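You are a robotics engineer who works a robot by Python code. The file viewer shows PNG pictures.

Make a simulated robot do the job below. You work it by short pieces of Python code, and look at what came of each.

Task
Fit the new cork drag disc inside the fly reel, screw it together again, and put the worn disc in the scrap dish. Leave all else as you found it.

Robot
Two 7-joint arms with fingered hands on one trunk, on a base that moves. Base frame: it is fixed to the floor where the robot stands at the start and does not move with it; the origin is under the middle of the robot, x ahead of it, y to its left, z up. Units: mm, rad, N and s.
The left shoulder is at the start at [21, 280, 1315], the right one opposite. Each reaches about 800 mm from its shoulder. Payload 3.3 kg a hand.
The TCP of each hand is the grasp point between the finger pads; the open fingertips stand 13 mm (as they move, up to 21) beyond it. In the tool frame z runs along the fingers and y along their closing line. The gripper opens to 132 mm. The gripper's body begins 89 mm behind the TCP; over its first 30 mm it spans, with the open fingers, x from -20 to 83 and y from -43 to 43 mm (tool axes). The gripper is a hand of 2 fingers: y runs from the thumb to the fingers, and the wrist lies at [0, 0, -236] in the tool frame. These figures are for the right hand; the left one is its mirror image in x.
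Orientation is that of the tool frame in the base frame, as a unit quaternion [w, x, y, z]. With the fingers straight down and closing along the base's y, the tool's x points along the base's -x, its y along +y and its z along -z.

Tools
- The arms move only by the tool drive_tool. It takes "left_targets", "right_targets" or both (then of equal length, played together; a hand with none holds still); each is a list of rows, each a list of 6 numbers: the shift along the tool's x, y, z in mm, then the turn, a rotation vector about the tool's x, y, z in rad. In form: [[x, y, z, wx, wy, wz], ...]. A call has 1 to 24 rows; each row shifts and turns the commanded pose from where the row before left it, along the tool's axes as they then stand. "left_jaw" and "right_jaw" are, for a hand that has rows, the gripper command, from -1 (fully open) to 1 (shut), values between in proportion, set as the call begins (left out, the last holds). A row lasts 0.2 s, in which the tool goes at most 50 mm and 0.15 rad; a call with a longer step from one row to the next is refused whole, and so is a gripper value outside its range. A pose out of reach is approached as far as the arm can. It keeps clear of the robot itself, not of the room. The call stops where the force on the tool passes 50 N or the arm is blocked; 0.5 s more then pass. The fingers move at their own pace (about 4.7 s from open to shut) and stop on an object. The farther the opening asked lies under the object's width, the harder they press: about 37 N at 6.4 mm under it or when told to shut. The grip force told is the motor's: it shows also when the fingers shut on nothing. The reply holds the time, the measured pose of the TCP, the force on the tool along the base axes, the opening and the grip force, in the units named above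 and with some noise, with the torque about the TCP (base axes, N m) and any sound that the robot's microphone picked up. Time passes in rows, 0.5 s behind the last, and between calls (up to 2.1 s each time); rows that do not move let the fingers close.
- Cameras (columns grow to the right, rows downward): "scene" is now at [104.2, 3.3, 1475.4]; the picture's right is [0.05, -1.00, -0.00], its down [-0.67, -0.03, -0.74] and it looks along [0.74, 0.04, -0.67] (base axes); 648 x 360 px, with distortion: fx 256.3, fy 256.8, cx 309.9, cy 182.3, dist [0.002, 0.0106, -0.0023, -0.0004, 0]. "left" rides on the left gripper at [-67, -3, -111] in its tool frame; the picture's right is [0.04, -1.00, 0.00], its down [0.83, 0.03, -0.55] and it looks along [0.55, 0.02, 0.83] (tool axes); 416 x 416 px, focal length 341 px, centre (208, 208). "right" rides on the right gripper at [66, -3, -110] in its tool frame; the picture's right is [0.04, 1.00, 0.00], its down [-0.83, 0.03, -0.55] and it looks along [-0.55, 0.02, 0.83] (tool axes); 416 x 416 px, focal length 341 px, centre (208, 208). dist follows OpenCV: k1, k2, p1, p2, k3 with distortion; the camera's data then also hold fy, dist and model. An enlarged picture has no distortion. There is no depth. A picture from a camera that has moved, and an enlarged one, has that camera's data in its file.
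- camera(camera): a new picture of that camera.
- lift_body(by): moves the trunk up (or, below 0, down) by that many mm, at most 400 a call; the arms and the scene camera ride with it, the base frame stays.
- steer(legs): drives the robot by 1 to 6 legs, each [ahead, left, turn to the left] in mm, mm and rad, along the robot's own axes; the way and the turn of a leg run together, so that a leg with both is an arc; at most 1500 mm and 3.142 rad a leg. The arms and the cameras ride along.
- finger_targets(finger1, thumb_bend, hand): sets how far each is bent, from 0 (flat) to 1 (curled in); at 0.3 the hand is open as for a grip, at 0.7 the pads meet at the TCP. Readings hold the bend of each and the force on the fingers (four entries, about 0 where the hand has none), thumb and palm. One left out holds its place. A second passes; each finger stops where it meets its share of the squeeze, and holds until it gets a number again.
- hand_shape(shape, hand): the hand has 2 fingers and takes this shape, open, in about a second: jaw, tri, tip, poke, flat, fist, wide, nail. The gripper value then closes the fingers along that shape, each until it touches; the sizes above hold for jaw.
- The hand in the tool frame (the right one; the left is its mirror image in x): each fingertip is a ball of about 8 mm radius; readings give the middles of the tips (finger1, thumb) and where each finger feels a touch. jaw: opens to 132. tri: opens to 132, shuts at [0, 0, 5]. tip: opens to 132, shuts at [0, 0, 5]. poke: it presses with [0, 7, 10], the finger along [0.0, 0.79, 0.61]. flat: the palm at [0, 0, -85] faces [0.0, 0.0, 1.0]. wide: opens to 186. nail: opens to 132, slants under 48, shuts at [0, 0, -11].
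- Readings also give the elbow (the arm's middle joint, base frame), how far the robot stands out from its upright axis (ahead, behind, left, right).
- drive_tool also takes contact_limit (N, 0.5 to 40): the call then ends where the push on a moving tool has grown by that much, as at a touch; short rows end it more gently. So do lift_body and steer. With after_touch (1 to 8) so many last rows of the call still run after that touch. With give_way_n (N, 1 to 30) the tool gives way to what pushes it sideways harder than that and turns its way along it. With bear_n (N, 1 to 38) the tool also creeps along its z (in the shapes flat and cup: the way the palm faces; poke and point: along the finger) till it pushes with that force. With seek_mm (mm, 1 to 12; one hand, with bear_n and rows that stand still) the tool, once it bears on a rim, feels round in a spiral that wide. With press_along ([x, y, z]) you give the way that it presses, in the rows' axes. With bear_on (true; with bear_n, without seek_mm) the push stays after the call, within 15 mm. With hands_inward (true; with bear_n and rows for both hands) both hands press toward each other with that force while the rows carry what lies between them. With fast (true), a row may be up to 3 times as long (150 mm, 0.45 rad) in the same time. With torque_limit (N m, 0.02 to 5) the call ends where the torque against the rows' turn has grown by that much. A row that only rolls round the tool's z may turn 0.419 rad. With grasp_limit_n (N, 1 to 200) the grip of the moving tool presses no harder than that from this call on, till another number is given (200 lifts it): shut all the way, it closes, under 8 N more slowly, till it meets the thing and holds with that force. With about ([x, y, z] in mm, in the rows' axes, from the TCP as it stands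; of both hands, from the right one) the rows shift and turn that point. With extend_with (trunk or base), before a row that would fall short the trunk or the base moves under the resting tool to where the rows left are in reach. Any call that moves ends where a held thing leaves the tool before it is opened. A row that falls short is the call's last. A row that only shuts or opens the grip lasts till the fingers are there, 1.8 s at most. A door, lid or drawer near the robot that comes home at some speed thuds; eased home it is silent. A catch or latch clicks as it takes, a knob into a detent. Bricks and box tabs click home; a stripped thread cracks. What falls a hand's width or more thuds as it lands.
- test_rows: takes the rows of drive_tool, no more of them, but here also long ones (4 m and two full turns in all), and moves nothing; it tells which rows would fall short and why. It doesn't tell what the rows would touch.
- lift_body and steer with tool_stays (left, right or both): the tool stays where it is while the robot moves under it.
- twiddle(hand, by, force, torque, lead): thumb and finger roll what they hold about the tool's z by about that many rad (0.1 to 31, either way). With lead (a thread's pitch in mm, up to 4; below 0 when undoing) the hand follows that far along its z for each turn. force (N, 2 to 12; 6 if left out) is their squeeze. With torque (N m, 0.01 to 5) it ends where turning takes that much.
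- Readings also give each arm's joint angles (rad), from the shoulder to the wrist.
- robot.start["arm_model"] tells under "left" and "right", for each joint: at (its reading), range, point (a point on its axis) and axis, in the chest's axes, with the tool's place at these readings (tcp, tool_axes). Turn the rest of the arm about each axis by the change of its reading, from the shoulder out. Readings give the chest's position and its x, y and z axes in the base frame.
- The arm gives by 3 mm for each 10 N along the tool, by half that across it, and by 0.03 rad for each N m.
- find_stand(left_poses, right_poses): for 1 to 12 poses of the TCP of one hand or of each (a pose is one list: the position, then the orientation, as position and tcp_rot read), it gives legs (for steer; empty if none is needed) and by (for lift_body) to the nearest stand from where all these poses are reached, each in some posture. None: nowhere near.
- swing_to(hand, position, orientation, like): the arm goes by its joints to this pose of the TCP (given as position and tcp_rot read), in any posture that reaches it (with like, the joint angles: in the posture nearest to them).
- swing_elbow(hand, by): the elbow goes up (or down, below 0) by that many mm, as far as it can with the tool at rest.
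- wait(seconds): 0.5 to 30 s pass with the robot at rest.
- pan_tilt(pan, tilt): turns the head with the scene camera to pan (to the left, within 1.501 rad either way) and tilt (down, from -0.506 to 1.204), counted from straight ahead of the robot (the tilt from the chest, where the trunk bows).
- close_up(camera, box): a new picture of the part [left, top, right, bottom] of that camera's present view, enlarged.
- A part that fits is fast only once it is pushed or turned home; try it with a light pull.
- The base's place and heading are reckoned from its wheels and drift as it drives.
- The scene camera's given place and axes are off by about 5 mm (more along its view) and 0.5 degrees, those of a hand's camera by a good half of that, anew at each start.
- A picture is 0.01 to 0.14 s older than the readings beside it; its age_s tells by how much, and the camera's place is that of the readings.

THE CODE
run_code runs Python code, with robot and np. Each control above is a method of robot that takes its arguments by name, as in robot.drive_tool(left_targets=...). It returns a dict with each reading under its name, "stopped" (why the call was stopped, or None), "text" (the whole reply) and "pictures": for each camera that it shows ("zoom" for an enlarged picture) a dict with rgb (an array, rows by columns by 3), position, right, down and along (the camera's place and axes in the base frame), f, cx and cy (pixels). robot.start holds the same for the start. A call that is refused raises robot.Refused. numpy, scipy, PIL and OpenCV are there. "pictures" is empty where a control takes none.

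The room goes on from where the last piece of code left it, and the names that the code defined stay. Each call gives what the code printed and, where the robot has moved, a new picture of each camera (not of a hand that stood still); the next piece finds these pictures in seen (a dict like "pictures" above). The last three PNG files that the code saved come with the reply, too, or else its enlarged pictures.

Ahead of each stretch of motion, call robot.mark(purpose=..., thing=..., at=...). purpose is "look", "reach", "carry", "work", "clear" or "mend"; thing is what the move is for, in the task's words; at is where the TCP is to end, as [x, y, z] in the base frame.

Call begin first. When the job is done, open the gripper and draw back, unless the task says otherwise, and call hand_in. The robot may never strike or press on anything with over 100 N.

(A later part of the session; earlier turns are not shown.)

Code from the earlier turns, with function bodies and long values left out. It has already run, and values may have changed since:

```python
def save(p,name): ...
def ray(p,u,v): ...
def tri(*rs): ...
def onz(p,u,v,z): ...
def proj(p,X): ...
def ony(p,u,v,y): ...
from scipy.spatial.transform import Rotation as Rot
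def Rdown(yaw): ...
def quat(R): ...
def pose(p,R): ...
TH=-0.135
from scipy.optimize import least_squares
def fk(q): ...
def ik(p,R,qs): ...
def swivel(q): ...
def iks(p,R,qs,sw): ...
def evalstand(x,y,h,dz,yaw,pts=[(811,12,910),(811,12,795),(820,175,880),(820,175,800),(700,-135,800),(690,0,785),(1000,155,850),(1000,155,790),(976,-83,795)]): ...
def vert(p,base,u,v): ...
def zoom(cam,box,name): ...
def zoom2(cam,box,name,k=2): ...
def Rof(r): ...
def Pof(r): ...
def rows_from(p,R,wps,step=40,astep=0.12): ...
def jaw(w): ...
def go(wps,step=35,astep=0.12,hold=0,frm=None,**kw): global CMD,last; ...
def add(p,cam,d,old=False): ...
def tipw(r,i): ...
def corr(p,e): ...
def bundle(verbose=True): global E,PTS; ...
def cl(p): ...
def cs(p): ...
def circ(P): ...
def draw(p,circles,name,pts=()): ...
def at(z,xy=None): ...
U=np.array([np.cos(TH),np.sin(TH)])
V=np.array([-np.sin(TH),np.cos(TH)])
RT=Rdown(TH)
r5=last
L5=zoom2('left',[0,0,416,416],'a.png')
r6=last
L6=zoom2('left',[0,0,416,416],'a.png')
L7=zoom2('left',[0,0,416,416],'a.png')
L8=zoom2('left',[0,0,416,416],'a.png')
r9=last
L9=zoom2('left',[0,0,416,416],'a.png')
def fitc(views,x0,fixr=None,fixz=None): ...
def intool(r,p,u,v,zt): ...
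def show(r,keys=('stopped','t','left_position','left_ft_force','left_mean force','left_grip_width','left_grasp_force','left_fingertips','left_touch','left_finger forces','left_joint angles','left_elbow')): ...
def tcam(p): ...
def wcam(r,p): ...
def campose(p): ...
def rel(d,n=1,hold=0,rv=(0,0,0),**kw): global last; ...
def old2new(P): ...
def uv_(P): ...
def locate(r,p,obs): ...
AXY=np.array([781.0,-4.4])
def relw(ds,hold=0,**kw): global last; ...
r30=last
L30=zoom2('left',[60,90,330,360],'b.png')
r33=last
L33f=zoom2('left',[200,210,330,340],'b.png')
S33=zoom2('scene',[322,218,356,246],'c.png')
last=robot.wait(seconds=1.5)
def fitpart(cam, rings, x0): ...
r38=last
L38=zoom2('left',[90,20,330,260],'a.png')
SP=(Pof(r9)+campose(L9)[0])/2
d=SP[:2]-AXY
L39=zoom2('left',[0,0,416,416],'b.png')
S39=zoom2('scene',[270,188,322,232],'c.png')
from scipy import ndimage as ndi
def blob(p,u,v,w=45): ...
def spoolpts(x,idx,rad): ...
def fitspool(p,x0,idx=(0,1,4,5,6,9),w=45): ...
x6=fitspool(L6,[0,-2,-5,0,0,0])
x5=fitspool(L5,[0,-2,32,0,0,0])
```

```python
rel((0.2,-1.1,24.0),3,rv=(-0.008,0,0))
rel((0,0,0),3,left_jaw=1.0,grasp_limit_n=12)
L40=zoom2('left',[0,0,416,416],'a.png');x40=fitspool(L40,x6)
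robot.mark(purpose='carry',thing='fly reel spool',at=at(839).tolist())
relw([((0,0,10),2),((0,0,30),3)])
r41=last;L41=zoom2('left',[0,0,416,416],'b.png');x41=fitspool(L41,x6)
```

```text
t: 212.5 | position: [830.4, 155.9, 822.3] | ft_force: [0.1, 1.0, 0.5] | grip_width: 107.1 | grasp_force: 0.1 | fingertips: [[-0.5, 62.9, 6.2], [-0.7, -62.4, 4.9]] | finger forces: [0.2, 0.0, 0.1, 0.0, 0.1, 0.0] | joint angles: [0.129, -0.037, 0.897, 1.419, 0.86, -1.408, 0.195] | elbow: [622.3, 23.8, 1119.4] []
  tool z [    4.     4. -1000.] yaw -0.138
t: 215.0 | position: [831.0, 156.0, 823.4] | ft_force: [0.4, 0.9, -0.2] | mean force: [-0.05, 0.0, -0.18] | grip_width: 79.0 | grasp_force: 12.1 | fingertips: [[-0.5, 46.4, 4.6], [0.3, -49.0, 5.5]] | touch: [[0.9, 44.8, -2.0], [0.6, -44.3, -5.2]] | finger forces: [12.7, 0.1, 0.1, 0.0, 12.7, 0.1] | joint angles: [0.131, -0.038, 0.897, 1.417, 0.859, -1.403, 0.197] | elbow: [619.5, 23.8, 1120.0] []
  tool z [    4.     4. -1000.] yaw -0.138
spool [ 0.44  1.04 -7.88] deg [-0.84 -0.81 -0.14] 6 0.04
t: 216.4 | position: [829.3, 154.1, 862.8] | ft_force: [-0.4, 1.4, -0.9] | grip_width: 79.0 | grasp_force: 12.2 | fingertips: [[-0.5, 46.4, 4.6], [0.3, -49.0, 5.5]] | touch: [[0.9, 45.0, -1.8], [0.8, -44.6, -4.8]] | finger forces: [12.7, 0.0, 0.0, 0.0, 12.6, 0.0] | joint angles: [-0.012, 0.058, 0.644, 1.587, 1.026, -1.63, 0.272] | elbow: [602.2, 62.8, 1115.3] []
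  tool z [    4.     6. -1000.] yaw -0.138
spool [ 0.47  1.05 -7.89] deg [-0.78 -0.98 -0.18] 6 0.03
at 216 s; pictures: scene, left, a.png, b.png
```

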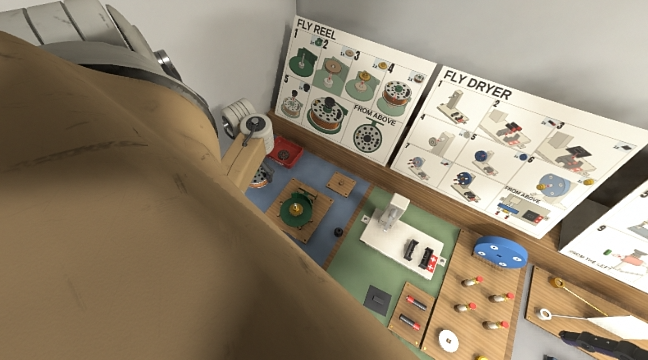

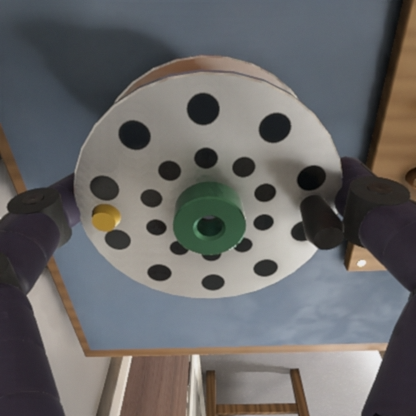

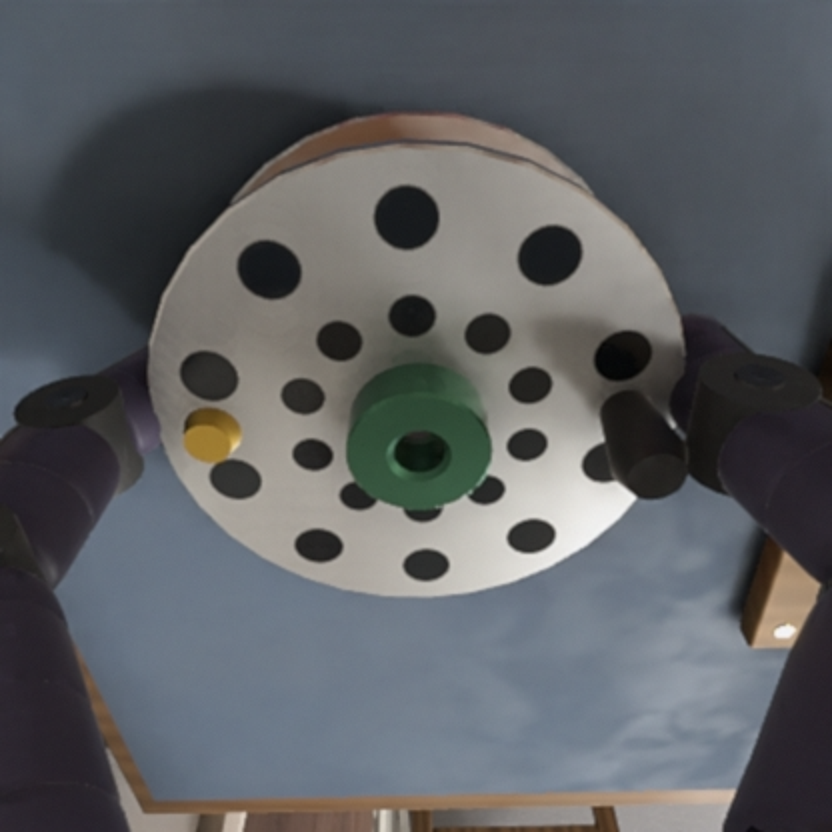

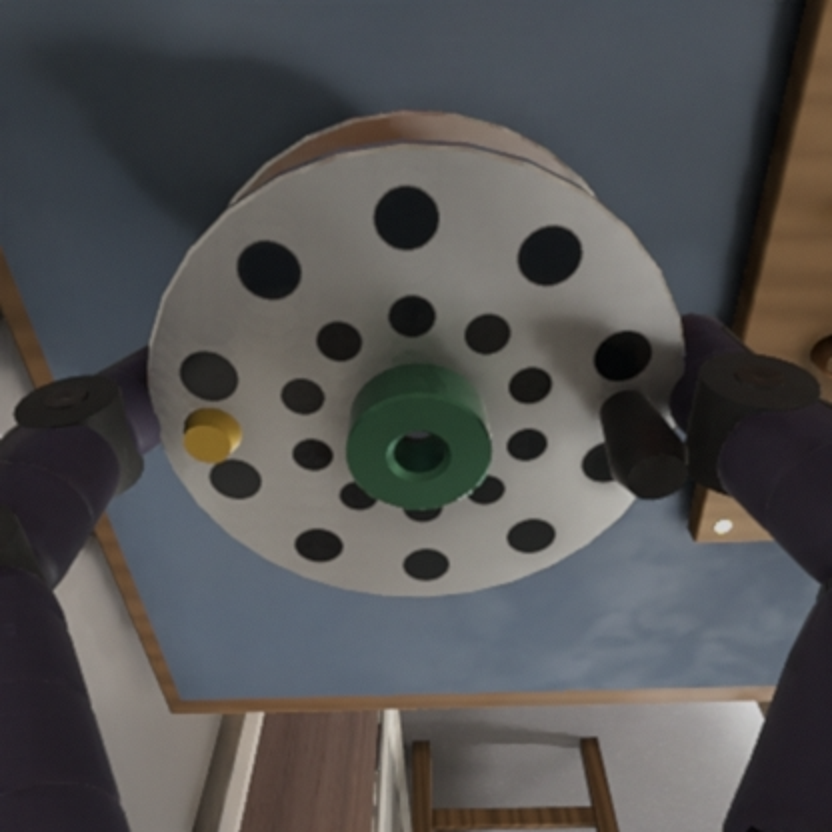

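```python
P,R,q38=locate(r38,L38,dict(nl=(29,687),nr=(786,659)))
sp=tri(ray(q38,387,518),ray(cs(S39),636,262));print(sp,onz(cs(S39),1214,203,807.0)-PTS['fr'])
print(fitc([(q38,[(261,405),(524,402),(392,281),(330,511),(460,511)]),(cs(S39),[(541,348),(745,355),(644,433),(661,249),(566,281)])],[781,-4,828,19]))
WC=[tri(ray(q38,*a),ray(cs(S39),*b)) for a,b in [((60,220),(568,78)),((697,187),(912,274))]];print(WC)
AXY=sp[0][:2].copy()
RS=RT@Rot.from_rotvec([-x41[3],-x41[4],0]).as_matrix()
T=at(881)-RS@x41[:3];p0=Pof(last);d=(T-p0)[:2]
go([(at(893,p0[:2]+0.15*d),RS,20),(at(903,p0[:2]+0.55*d),RS,25),(at(901,p0[:2]+0.95*d),RS,22),(at(893,T),RS,7),(T,RS,6)])
r42=last;L42=zoom2('left',[0,0,416,416],'a.png');x42=fitspool(L42,x41);S42=zoom2('scene',[270,188,322,232],'b.png')
```

```text
located [780.62  -9.07 885.94] [-0.72  0.68  0.29  0.3   0.2   0.04] rms 0.51
(array([780.54,  -5.11, 862.08]), [0.17, 0.17]) [-0.11 -0.06 -0.03]
(array([780.83,  -5.38, 829.33,  19.05]), 0.11)
[(array([817.91,  28.36, 843.58]), [0.31, 0.31]), (array([807.92, -47.75, 842.65]), [0.11, 0.11])]
t: 219.9 | position: [781.5, -7.2, 875.1] | ft_force: [-0.7, 0.0, -1.6] | grip_width: 79.0 | grasp_force: 11.6 | fingertips: [[-0.5, 46.4, 4.6], [0.3, -49.0, 5.5]] | touch: [[0.5, 45.1, -2.2], [1.2, -44.8, -4.9]] | finger forces: [12.7, 0.1, 0.0, 0.1, 12.7, 0.0] | joint angles: [-0.19, 0.145, -0.126, 1.841, 1.133, -1.728, 0.963] | elbow: [563.6, 84.7, 1122.6] []
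  tool z [  -21.   -17. -1000.] yaw -0.142
spool [ 0.49  1.06 -7.89] deg [-0.8  -1.08 -0.2 ] 6 0.04
at 220 s; pictures: scene, left, a.png, b.png
```

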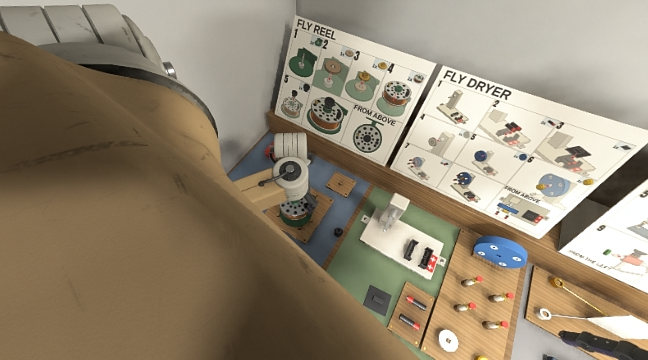

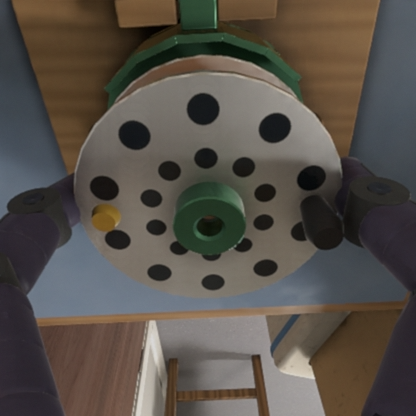

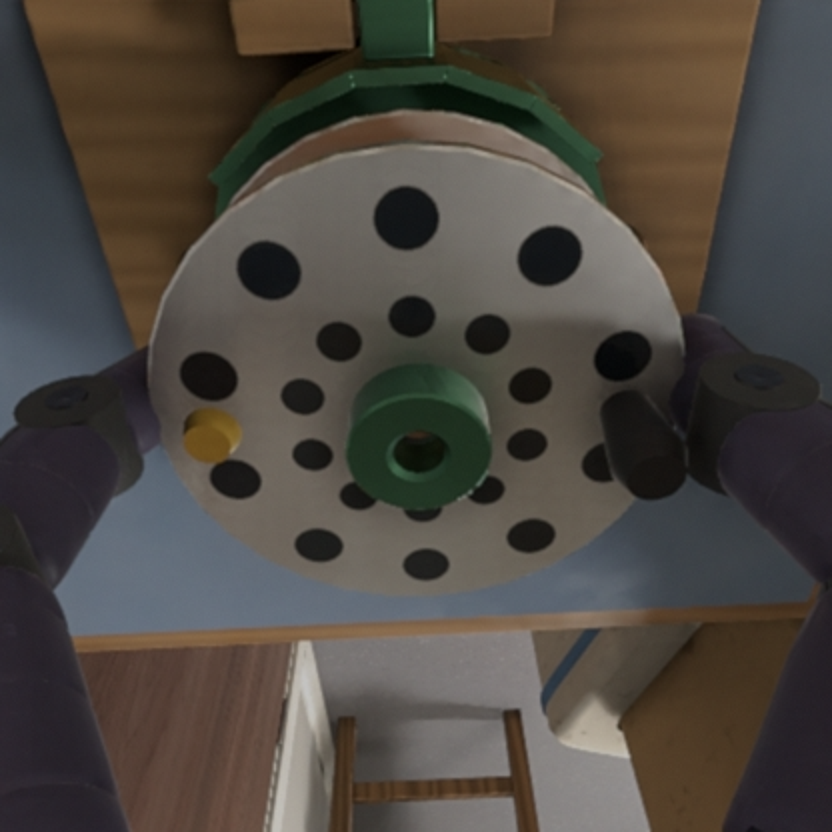

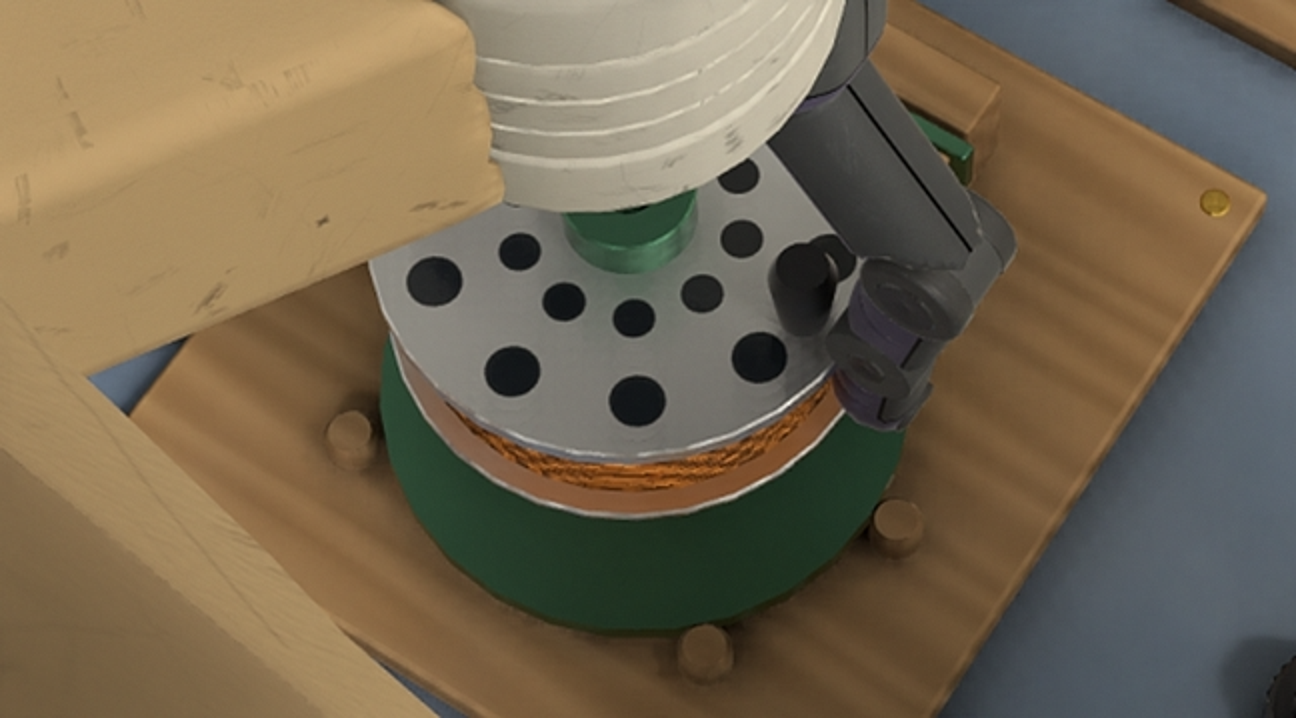

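```python
PTS['wl']=onz(q38,60,220,843.1);PTS['wr']=onz(q38,697,187,843.1)
PTS['w1']=onz(q38,292,50,843.1);PTS['w2']=onz(q38,444,41,843.1)
L42z=zoom2('left',[95,0,315,220],'a.png')
P,R,q=locate(r42,L42,dict(wl=(209,179),wr=(602,156),w1=(350,70),w2=(444,65)))
print('hand',P+R@x42[:3],'axis',R@Rot.from_rotvec([x42[3],x42[4],0]).apply([0,0,1000.]))
for i,uv in [(5,(637,401)),(6,(512,371)),(7,(435,281)),(4,(759,357))]:
    W=P+R@spoolpts(x42,[i],35.9)[0];print(onz(cs(S42),*uv,W[2])-W)
print(onz(cs(S42),1214,203,807.0)-PTS['fr'],AXY)
```

```text
located [780.6   -6.63 875.25] [-0.88 -0.31  0.38  0.14 -0.01  0.36] rms 0.89
hand [780.43  -5.39 883.13] axis [  -0.02   -3.86 -999.99]
[  2.9  -21.83   0.  ]
[-10.63 -19.87   0.  ]
[-20.48 -10.45   0.  ]
[ 15.09 -15.42   0.  ]
[-0.18 -0.09 -0.03] [780.54  -5.11]
at 220 s; pictures: a.png
```

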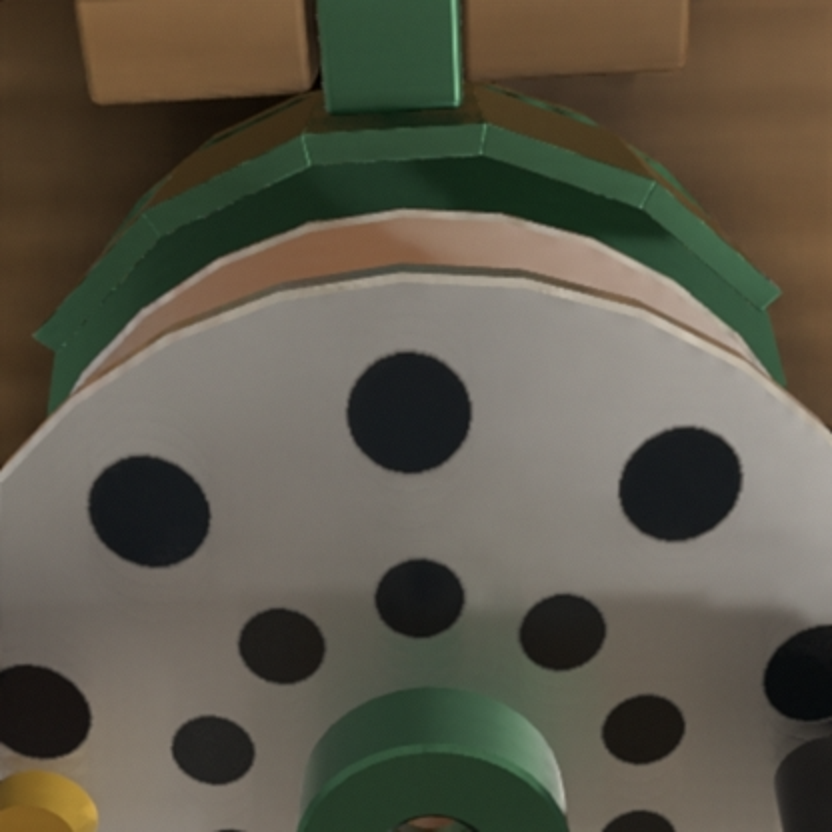

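```python
ds=[]
for i,uv in [(4,(637,401)),(5,(512,371)),(6,(435,281)),(3,(759,357))]:
    W=P+R@spoolpts(x42,[i],35.9)[0];ds.append(onz(cs(S42),*uv,W[2])-W)
print(np.array(ds));c=P+R@x42[:3]+np.mean(ds,0)/2;off=np.array([780.65,-5.2])-c[:2];print(off)
if np.linalg.norm(off)<2:
    relw([((off[0],off[1],-5),2),((0,0,-24),10),((0,0,-12),6)],contact_limit=3.5)
r43=last;L43=zoom2('left',[0,0,416,416],'a.png');x43=fitspool(L43,x41);S43=zoom2('scene',[270,188,322,232],'b.png')
print((Pof(last)+campose(L43)[0])/2+Rof(last)@x43[:3],'was',(Pof(r6)+campose(L6)[0])/2+Rof(r6)@x6[:3],(Pof(r5)+campose(L5)[0])/2+Rof(r5)@x5[:3])
```

```text
[[-1.03 -0.01  0.  ]
 [-0.97  0.07  0.  ]
 [-0.93 -0.01  0.  ]
 [-0.93 -0.05  0.  ]]
[0.71 0.19]
stopped: stopped in row 18 (left hand): the force on the tool changed by as much as was asked; the commanded pose now lies on the row's line, as far along as the tool got | t: 224.1 | position: [783.0, -6.9, 834.8] | ft_force: [2.4, -0.1, -1.6] | grip_width: 78.5 | grasp_force: 12.3 | fingertips: [[-0.5, 46.4, 4.6], [0.3, -48.5, 3.7]] | touch: [[1.3, 45.3, -2.0], [0.2, -43.9, -7.0]] | finger forces: [13.2, 0.1, 0.0, 0.0, 12.1, 0.0] | joint angles: [-0.134, -0.094, 0.136, 1.676, 1.044, -1.51, 0.75] | elbow: [547.2, 25.2, 1115.0] []
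  tool z [  -21.   -17. -1000.] yaw -0.142
spool [ 1.08  1.42 -9.4 ] deg [ 0.5  -0.62  0.45] 6 0.04
[780.88  -5.26 844.29] was [780.07  -3.94 846.05] [781.99  -5.33 843.87]
at 224 s; pictures: scene, left, a.png, b.png
```

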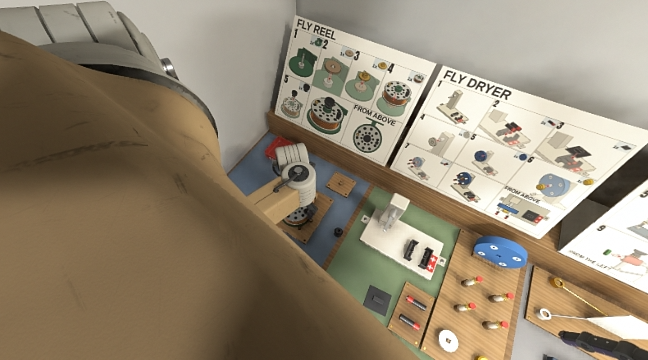

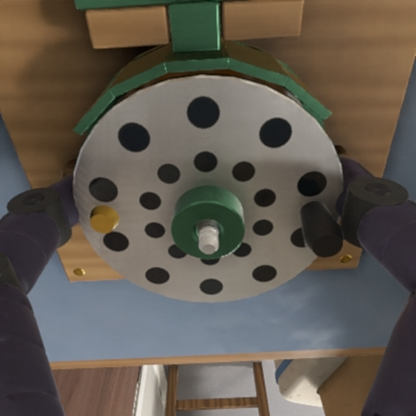

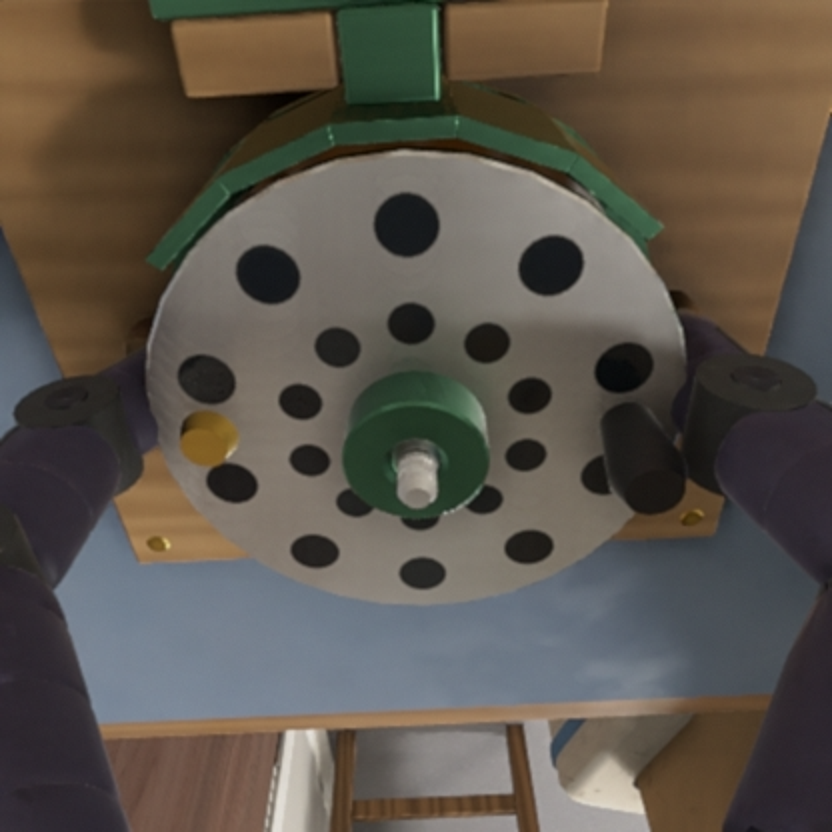

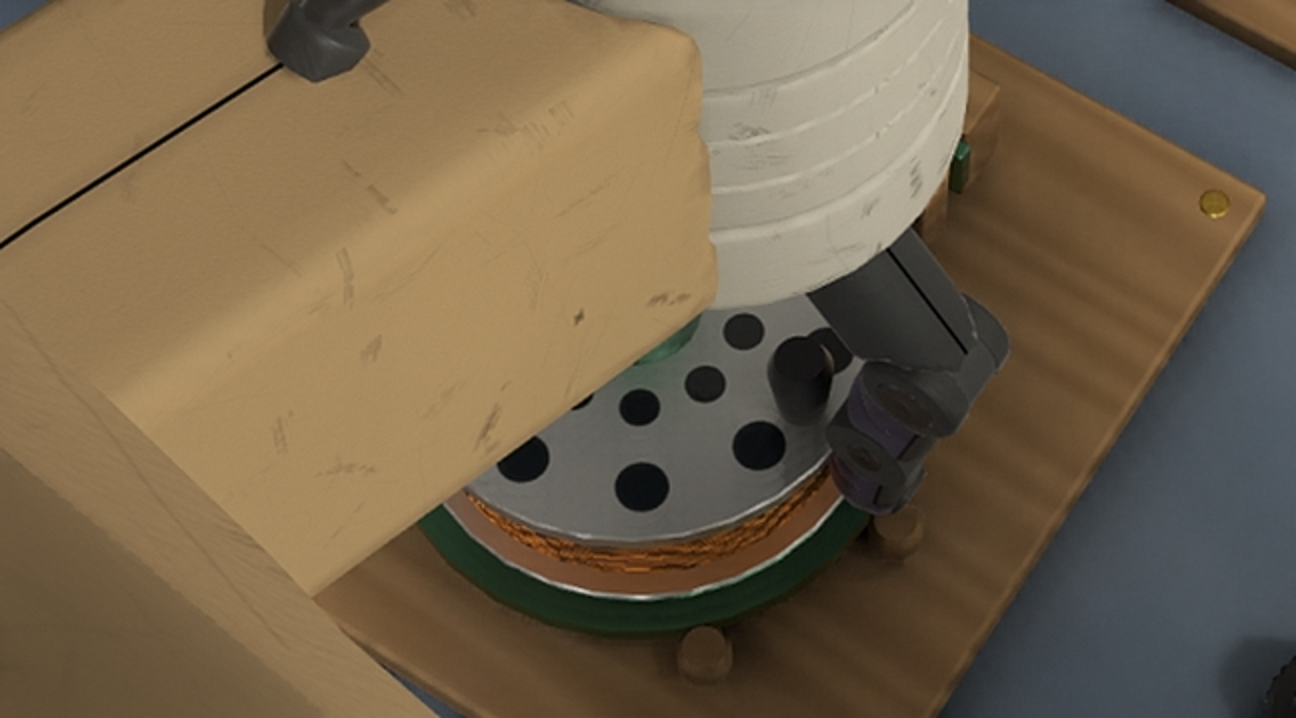

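```python
P,R,q33=locate(r33,L33f,{})
P,R,q30=locate(r30,L30,dict(fr=(97,114)))
s33=cs(S33)
print('neck end',fitc([(q33,[(309,556),(545,548),(428,470),(420,632)]),(q30,[(591,615),(707,610),(649,572),(646,653)]),(s33,[(558,320),(716,320),(637,395),(637,246)])],[774,-149,820,9]))
print('shoulder inner',fitc([(q33,[(253,460),(567,450),(412,347)]),(s33,[(522,350),(734,352),(628,452)])],[774,-149,811,13]))
print('shoulder outer',fitc([(q33,[(240,455),(579,440),(410,329)]),(s33,[(511,350),(745,352),(628,464)])],[774,-149,810,14]))
print('neck base',fitc([(q33,[(410,385),(335,410),(490,412)]),(s33,[(628,424),(572,395),(690,388)])],[774,-149,811,9]))
print('lower rim',fitc([(q33,[(398,251),(290,283),(510,280)]),(s33,[(620,491),(540,460),(700,459)])],[774,-149,801,14]))
KX=np.array([774.5,-149.5]);YF=TH-0.35;RF=Rdown(YF)
def tilt(R,a): return R@Rot.from_rotvec([0,-np.radians(a),0]).as_matrix()
K2=AXY+35*U-138*V
for a in (72,78):
    wps=[(at(885),RT),(at(885,KX),RF),(at(806,KX),tilt(RF,-10)),(at(820,KX),tilt(RF,0)),(at(825,K2),tilt(RF,a)),(at(813,K2),tilt(RF,a)),(at(850,K2),tilt(RF,50)),(at(820,K2),tilt(RF,-15))]
    t=robot.test_rows(left_targets=rows_from(Pof(last),Rof(last),wps,step=200,astep=0.3));print(t['text'])
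    print(uv_(at(813,K2)+tilt(RF,a)@[0,0,-236]))
```

```text
located [ 841.92 -132.55  828.23] [0. 0. 0. 0. 0. 0.] rms 0.0
located [ 835.75 -130.68  827.84] [-0.41 -0.43 -0.06 -0.03  0.03  0.02] rms 0.32
neck end (array([ 774.44, -148.55,  818.86,    9.05]), 0.38)
shoulder inner (array([ 774.78, -148.46,  809.05,   12.51]), 0.35)
shoulder outer (array([ 774.79, -148.53,  808.28,   13.67]), 0.34)
neck base (array([ 774.29, -148.27,  808.95,    8.68]), 0.38)
lower rim (array([ 774.62, -148.08,  799.24,   13.92]), 0.13)
every row is in reach
left fingertips at the last pose, as now bent (base frame): [[817.0, -104.0, 815.0], [774.0, -188.0, 816.0]]
[-175.84  -61.04  885.93]
every row is in reach
left fingertips at the last pose, as now bent (base frame): [[817.0, -104.0, 815.0], [774.0, -188.0, 816.0]]
[-181.85  -58.84  862.07]
at 224 s; pictures: scene
```

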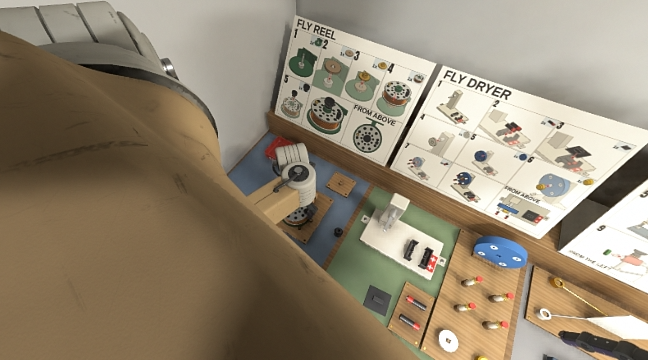

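```python
robot.mark(purpose='clear',thing='fly reel spool',at=at(885).tolist())
rel((0,0,0),1,left_jaw=jaw(110))
go([(at(884),RT,14)])
r44=last;L44=zoom2('left',[0,0,416,416],'a.png');x44=fitspool(L44,[0,0,40,0,0,0]);print((Pof(last)+campose(L44)[0])/2+Rof(last)@x44[:3])
KX=np.array([774.6,-148.4]);ZT=798.9
robot.mark(purpose='mend',thing='fly reel knob',at=at(803,KX).tolist())
last=robot.hand_shape(shape='nail',hand='left');show(last)
d=KX-AXY
go([(at(888,AXY+0.5*d),Rdown(TH-0.18),28),(at(880,AXY+0.92*d),RF,28),(at(840,KX),RF,15)],left_jaw=jaw(39))
r45=last;L45=zoom2('left',[40,20,380,360],'b.png');S45=zoom2('scene',[305,200,375,260],'c.png')
```

```text
t: 225.4 | position: [782.5, -7.2, 835.3] | ft_force: [0.4, -0.9, 0.1] | mean force: [0.84, 0.1, -0.73] | grip_width: 110.8 | grasp_force: 0.0 | fingertips: [[0.1, 62.6, 5.2], [0.4, -64.7, 5.3]] | finger forces: [0.1, 0.1, 0.0, 0.1, 0.0, 0.0] | joint angles: [-0.134, -0.093, 0.133, 1.677, 1.045, -1.511, 0.752] | elbow: [545.6, 26.3, 1114.4] []
  tool z [  -21.   -17. -1000.] yaw -0.142
t: 226.6 | position: [778.0, -5.0, 883.1] | ft_force: [0.5, 0.3, -0.6] | grip_width: 110.8 | grasp_force: 0.0 | fingertips: [[0.1, 62.6, 5.2], [0.4, -64.7, 5.3]] | finger forces: [0.1, 0.0, 0.0, 0.0, 0.1, 0.0] | joint angles: [-0.209, 0.223, -0.222, 1.901, 1.166, -1.745, 1.056] | elbow: [567.2, 104.0, 1123.8] []
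  tool z [    2.     2. -1000.] yaw -0.128
spool [-1.94 -0.59 39.26] deg [0.32 0.12 0.41] 6 0.05
[780.02  -5.99 843.71]
t: 227.5 | position: [777.8, -5.5, 882.9] | ft_force: [-0.2, -0.7, -0.2] | grip_width: 131.2 | grasp_force: 0.1 | fingertips: [[0.1, 74.4, 4.8], [-0.2, -74.8, 4.4]] | finger forces: [0.0, 0.1, 0.1, 0.1, 0.0, 0.0] | joint angles: [-0.209, 0.22, -0.216, 1.899, 1.166, -1.747, 1.051] | elbow: [570.7, 107.3, 1121.3] []
  tool z [    2.     2. -1000.] yaw -0.128
t: 230.4 | position: [776.0, -145.5, 841.1] | ft_force: [-0.2, -1.3, 0.2] | grip_width: 39.4 | grasp_force: 0.1 | fingertips: [[0.0, 26.5, -10.5], [0.3, -27.8, -11.3]] | finger forces: [0.1, 0.0, 0.1, 0.1, 0.0, 0.0] | joint angles: [0.002, -0.049, -0.367, 1.52, 0.904, -1.515, 1.056] | elbow: [577.4, 4.3, 1114.8] []
  tool z [    2.    -0. -1000.] yaw -0.487
at 230 s; pictures: scene, left, a.png, b.png, c.png
```

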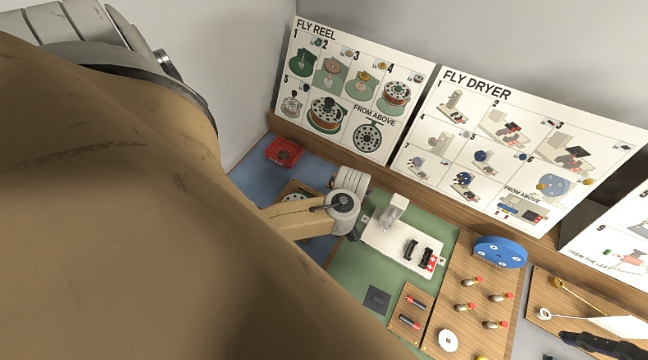

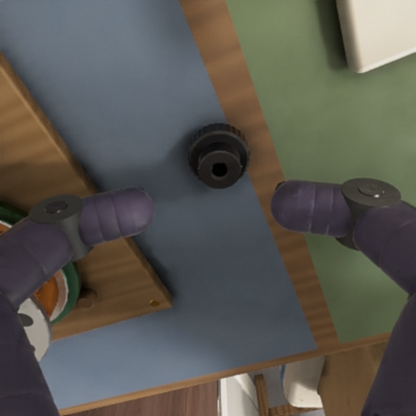

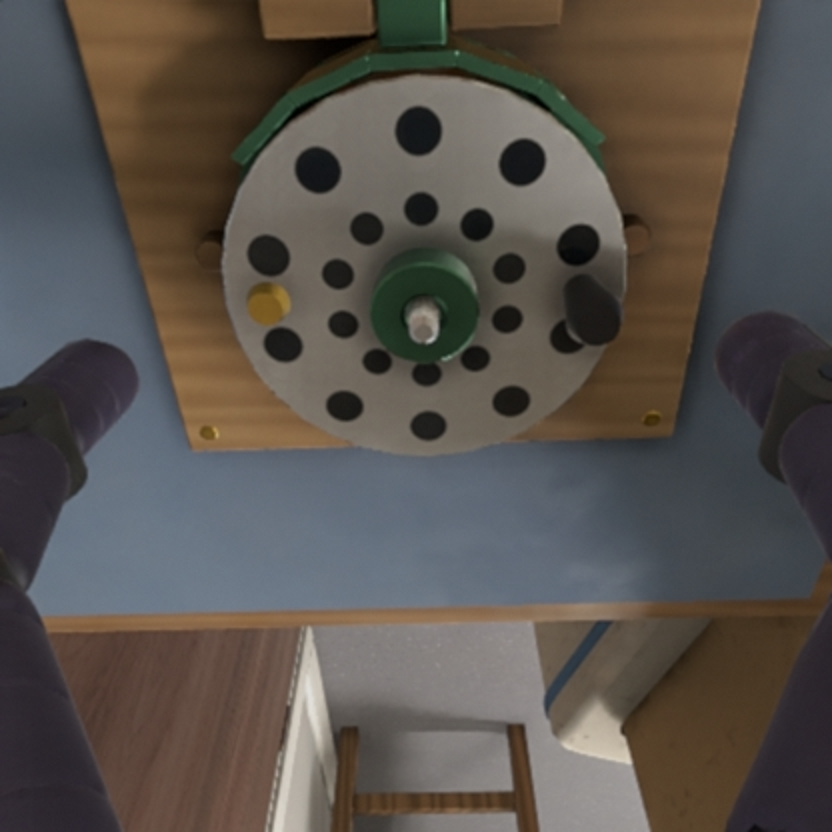

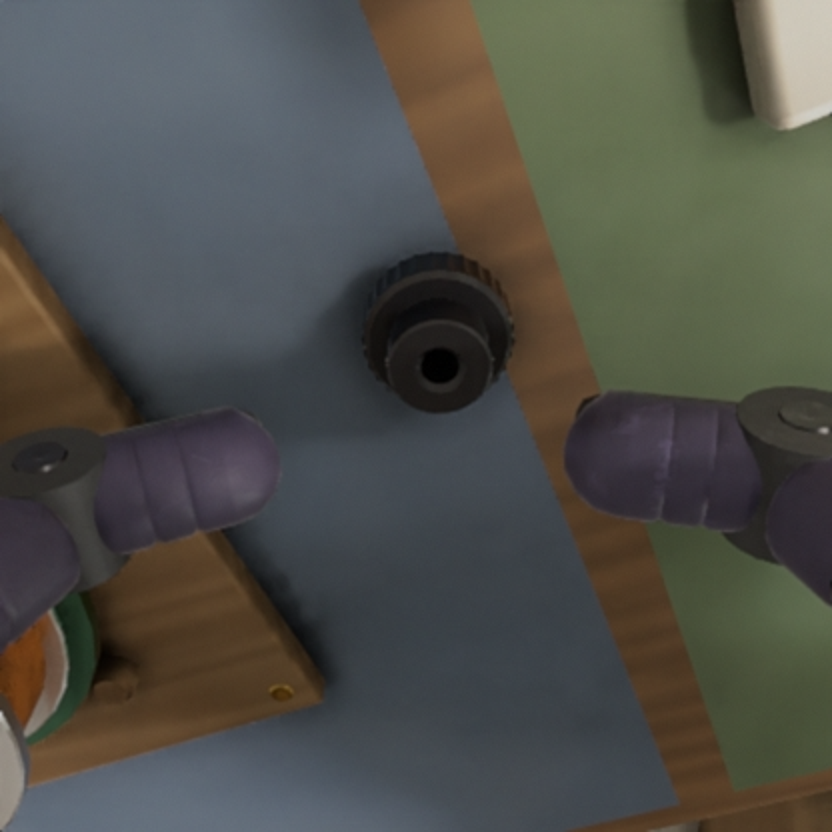

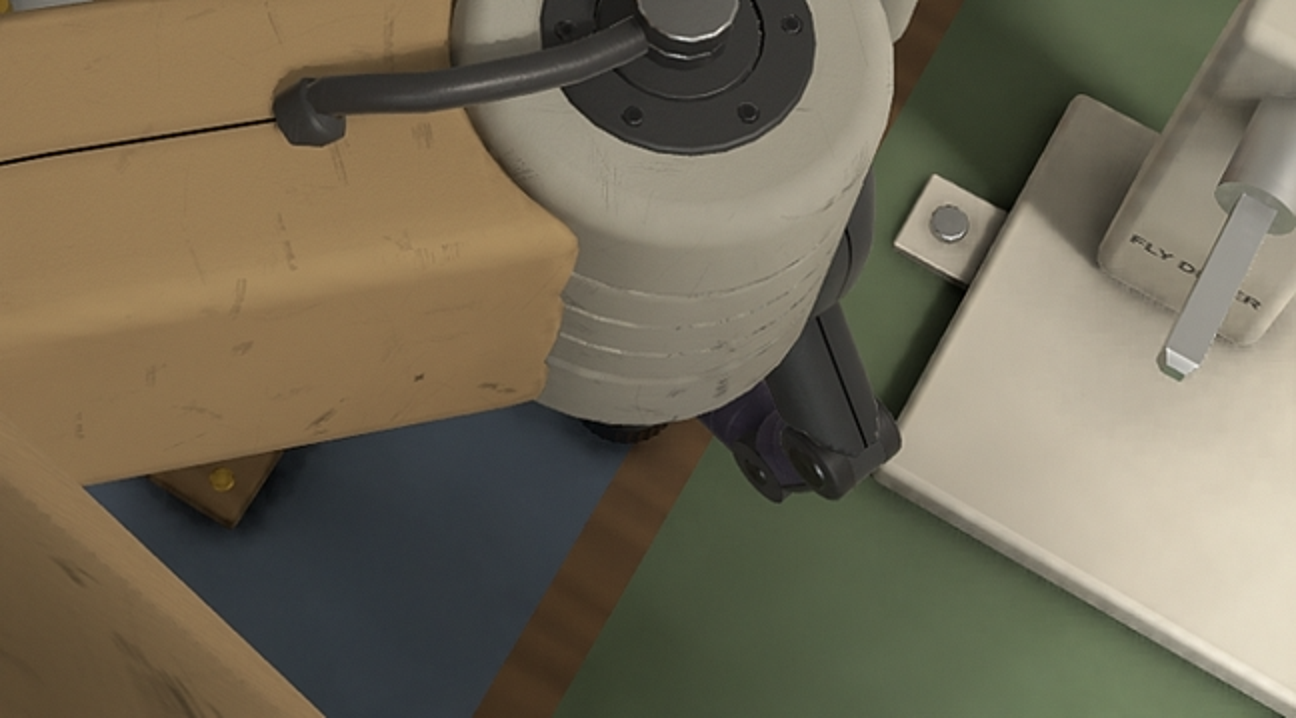

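```python
P,R,q=locate(r45,L45,dict(nr=(281,693)))
k=fitc([(q,[(386,366),(493,365),(439,319),(439,413)]),(s33,[(558,320),(716,320),(637,395),(637,246)])],[774,-149,820,9]);print(k,onz(q,439.5,366.5,818.9))
KX=onz(q,439.5,366.5,818.9)[:2]
tgt=at(801,KX)-R@np.array([0.2,-0.5,0]);dd=tgt-P;print(dd)
relw([((dd[0],dd[1],-16),2),((0,0,dd[2]+16),4)])
L46=zoom2('left',[100,100,320,320],'a.png');r46=last
print(onz(tcam(L46),416,416,-18))
```

```text
located [ 776.23 -145.69  840.79] [-0.24  0.01  0.22  0.05  0.07  0.05] rms 0.18
(array([ 774.4 , -148.84,  819.13,    9.07]), 0.15) [ 774.52 -148.71  818.9 ]
[ -1.3   -2.67 -39.79]
t: 232.3 | position: [774.7, -149.3, 802.2] | ft_force: [0.2, 0.2, -0.3] | grip_width: 39.4 | grasp_force: 0.1 | fingertips: [[0.0, 26.5, -10.5], [0.3, -27.8, -11.3]] | finger forces: [0.1, 0.0, 0.1, 0.1, 0.0, 0.0] | joint angles: [0.0, -0.166, -0.187, 1.351, 0.719, -1.321, 1.08] | elbow: [563.4, -18.2, 1123.0] []
  tool z [   -3.     5. -1000.] yaw -0.487
[ -6.61   0.45 -18.  ]
at 232 s; pictures: scene, left, a.png
```

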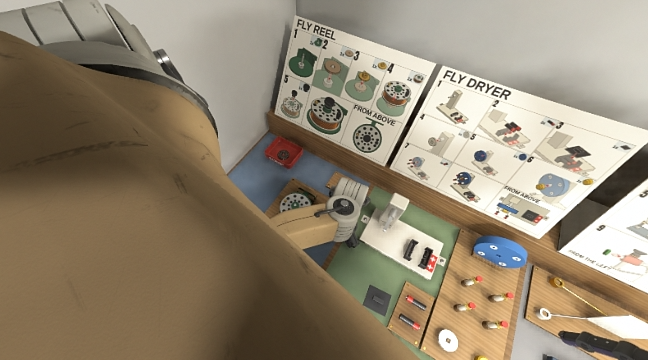

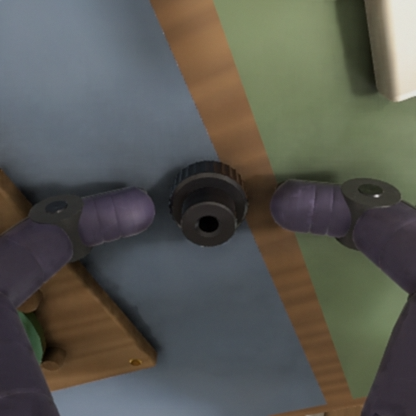

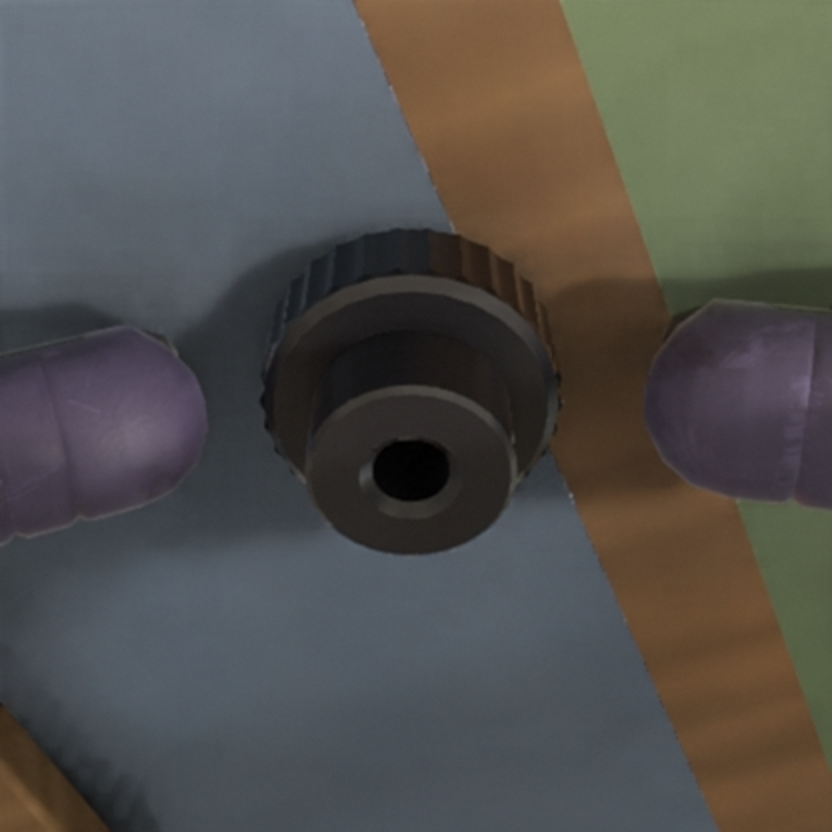

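```python
k=fitc([(tcam(L46),[(305,472),(518,468),(412,385),(412,555)])],[0,0,-17,9],fixr=9.05);print(k)
zt=(Pof(r46)[2]+campose(L46)[0][2])/2-818.9
k=fitc([(tcam(L46),[(305,472),(518,468),(412,385),(412,555)])],[0,0,-17,9],fixz=zt+0.4);print(k,zt)
print('balls',onz(tcam(L46),207,421,-10.8),onz(tcam(L46),645,405,-10.8))
dx=float(np.clip(k[0][0],-1.5,1.5));dy=float(np.clip(k[0][1]+0.5,-2,2))
last=robot.drive_tool(left_targets=[[dx/2,dy/2,1.5,0,0,0]]*2+[[0,0,1.2,0,0,0]]*5,contact_limit=3);show(last)
rel((0,0,0),3,bear_n=3)
rel((0,0,0),6,left_jaw=1.0,grasp_limit_n=5,bear_n=3)
r47=last;L47=zoom2('left',[100,100,320,320],'a.png')
```

```text
(array([ -0.52,   1.09, -17.78,   9.  ]), 0.04)
(array([  0.39,   1.13, -17.01,   9.17]), 0.04) -16.96253740006273
balls [ -2.05  19.35 -10.8 ] [ -2.01 -19.75 -10.8 ]
stopped: stopped in row 5 (left hand): the force on the tool changed by as much as was asked; the commanded pose now lies on the row's line, as far along as the tool got | t: 233.8 | position: [776.3, -148.7, 797.9] | ft_force: [-1.1, -0.5, 2.1] | grip_width: 39.0 | grasp_force: 0.1 | fingertips: [[0.0, 26.5, -10.5], [0.3, -27.8, -11.3]] | touch: [[-1.0, 22.6, -2.4], [-0.2, -28.0, -3.3]] | finger forces: [1.0, 0.0, 0.1, 0.0, 1.1, 0.0] | joint angles: [0.003, -0.173, -0.161, 1.332, 0.691, -1.302, 1.084] | elbow: [567.0, -21.2, 1118.9] []
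  tool z [   -1.     4. -1000.] yaw -0.487
t: 234.7 | position: [776.3, -148.6, 798.0] | ft_force: [-0.2, -0.2, 1.8] | mean force: [-0.05, -0.21, 2.45] | grip_width: 38.4 | grasp_force: 0.1 | fingertips: [[0.0, 26.5, -10.5], [0.3, -27.8, -11.3]] | touch: [[-0.6, 22.9, -3.7], [-0.4, -27.6, -2.4]] | finger forces: [1.6, 0.0, 0.0, 0.0, 1.0, 0.0] | joint angles: [0.003, -0.171, -0.162, 1.332, 0.691, -1.304, 1.084] | elbow: [567.0, -21.2, 1118.9] []
  tool z [   -3.     5. -1000.] yaw -0.487
t: 237.1 | position: [775.8, -149.8, 796.4] | ft_force: [0.1, 0.0, 3.2] | mean force: [-0.19, 0.15, 2.62] | grip_width: 22.6 | grasp_force: 4.9 | fingertips: [[0.1, 17.3, -11.3], [-0.2, -21.2, -12.1]] | touch: [[0.6, 13.2, -9.1], [0.8, -16.8, -8.4]] | finger forces: [4.9, 0.0, 0.1, 0.0, 5.4, 0.1] | joint angles: [0.005, -0.173, -0.157, 1.326, 0.688, -1.3, 1.084] | elbow: [566.4, -21.9, 1123.3] []
  tool z [   -3.     5. -1000.] yaw -0.487
at 237 s; pictures: scene, left, a.png
```

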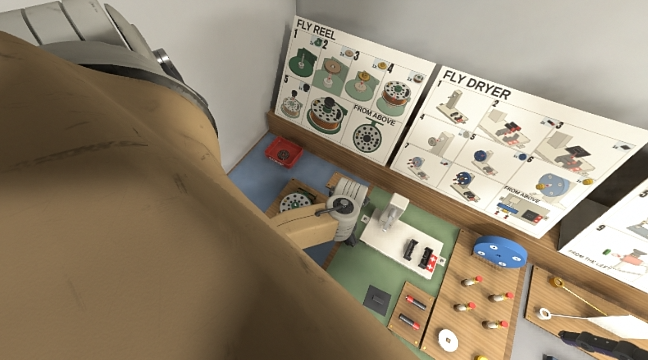

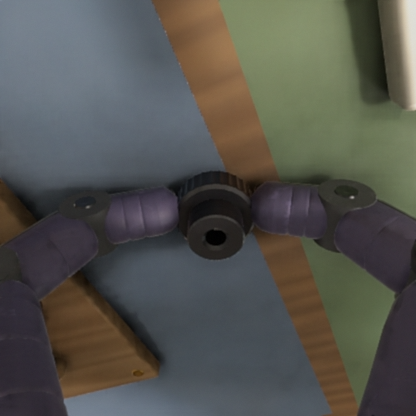

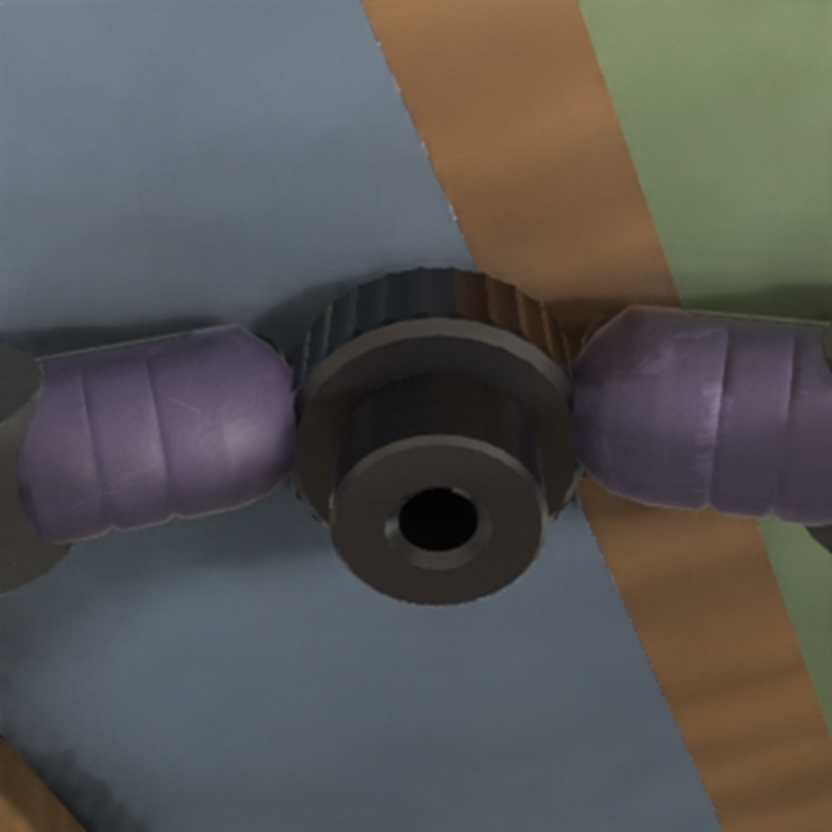

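```python
rel((0,0,-14),3)
r48=last;L48=zoom2('left',[100,100,320,320],'a.png')
kc=np.array([0.8,-1.8,-11.0])
print('dryer corner',uv_(onz(cl(L45),785,128,815)),uv_(onz(cs(S45),875,475,800)))
def arc(c0,R0,c1,R1,kc,n):
    rv=Rot.from_matrix(R0.T@R1).as_rotvec();out=[]
    for i in range(1,n+1):
        s=i/n;s=0.6*s+0.4*(3*s*s-2*s**3)
        R=R0@Rot.from_rotvec(rv*s).as_matrix();out.append((c0+(c1-c0)*s-R@kc,R))
    return out
for (u,v,yw) in [(5,-158,-0.42),(15,-152,-0.4),(22,-146,-0.35)]:
    K2=AXY+u*U+v*V;R2=tilt(Rdown(TH+yw),76)
    wps=arc(Pof(last)+Rof(last)@kc,Rof(last),at(826,K2),R2,kc,14)+[(at(813,K2)-R2@kc,R2)]
    print(u,v,robot.test_rows(left_targets=rows_from(Pof(last),Rof(last),wps,astep=0.149))['text'],uv_(at(814,K2)+R2@[0,0,-225]))
```

```text
t: 238.0 | position: [776.2, -147.9, 808.9] | ft_force: [0.7, -0.1, 0.3] | grip_width: 21.9 | grasp_force: 2.7 | fingertips: [[0.1, 17.3, -11.3], [0.4, -20.9, -10.9]] | touch: [[0.8, 12.6, -11.0], [0.9, -14.0, -10.9]] | finger forces: [2.6, 0.1, 0.0, 0.1, 2.8, 0.0] | joint angles: [-0.003, -0.143, -0.22, 1.389, 0.747, -1.363, 1.079] | elbow: [570.8, -15.1, 1120.3] []
  tool z [   -3.     5. -1000.] yaw -0.487
dryer corner [  29.64 -205.06  815.  ] [  27.55 -206.94  800.  ]
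5 -158 every row is in reach
left fingertips at the last pose, as now bent (base frame): [[775.0, -146.0, 815.0], [754.0, -179.0, 815.0]] [-194.34  -68.98  868.43]
15 -152 every row is in reach
left fingertips at the last pose, as now bent (base frame): [[785.0, -141.0, 815.0], [765.0, -175.0, 815.0]] [-186.08  -66.98  868.43]
22 -146 every row is in reach
left fingertips at the last pose, as now bent (base frame): [[792.0, -136.0, 815.0], [773.0, -171.0, 815.0]] [-183.08  -71.14  868.43]
at 238 s; pictures: scene, left, a.png
```

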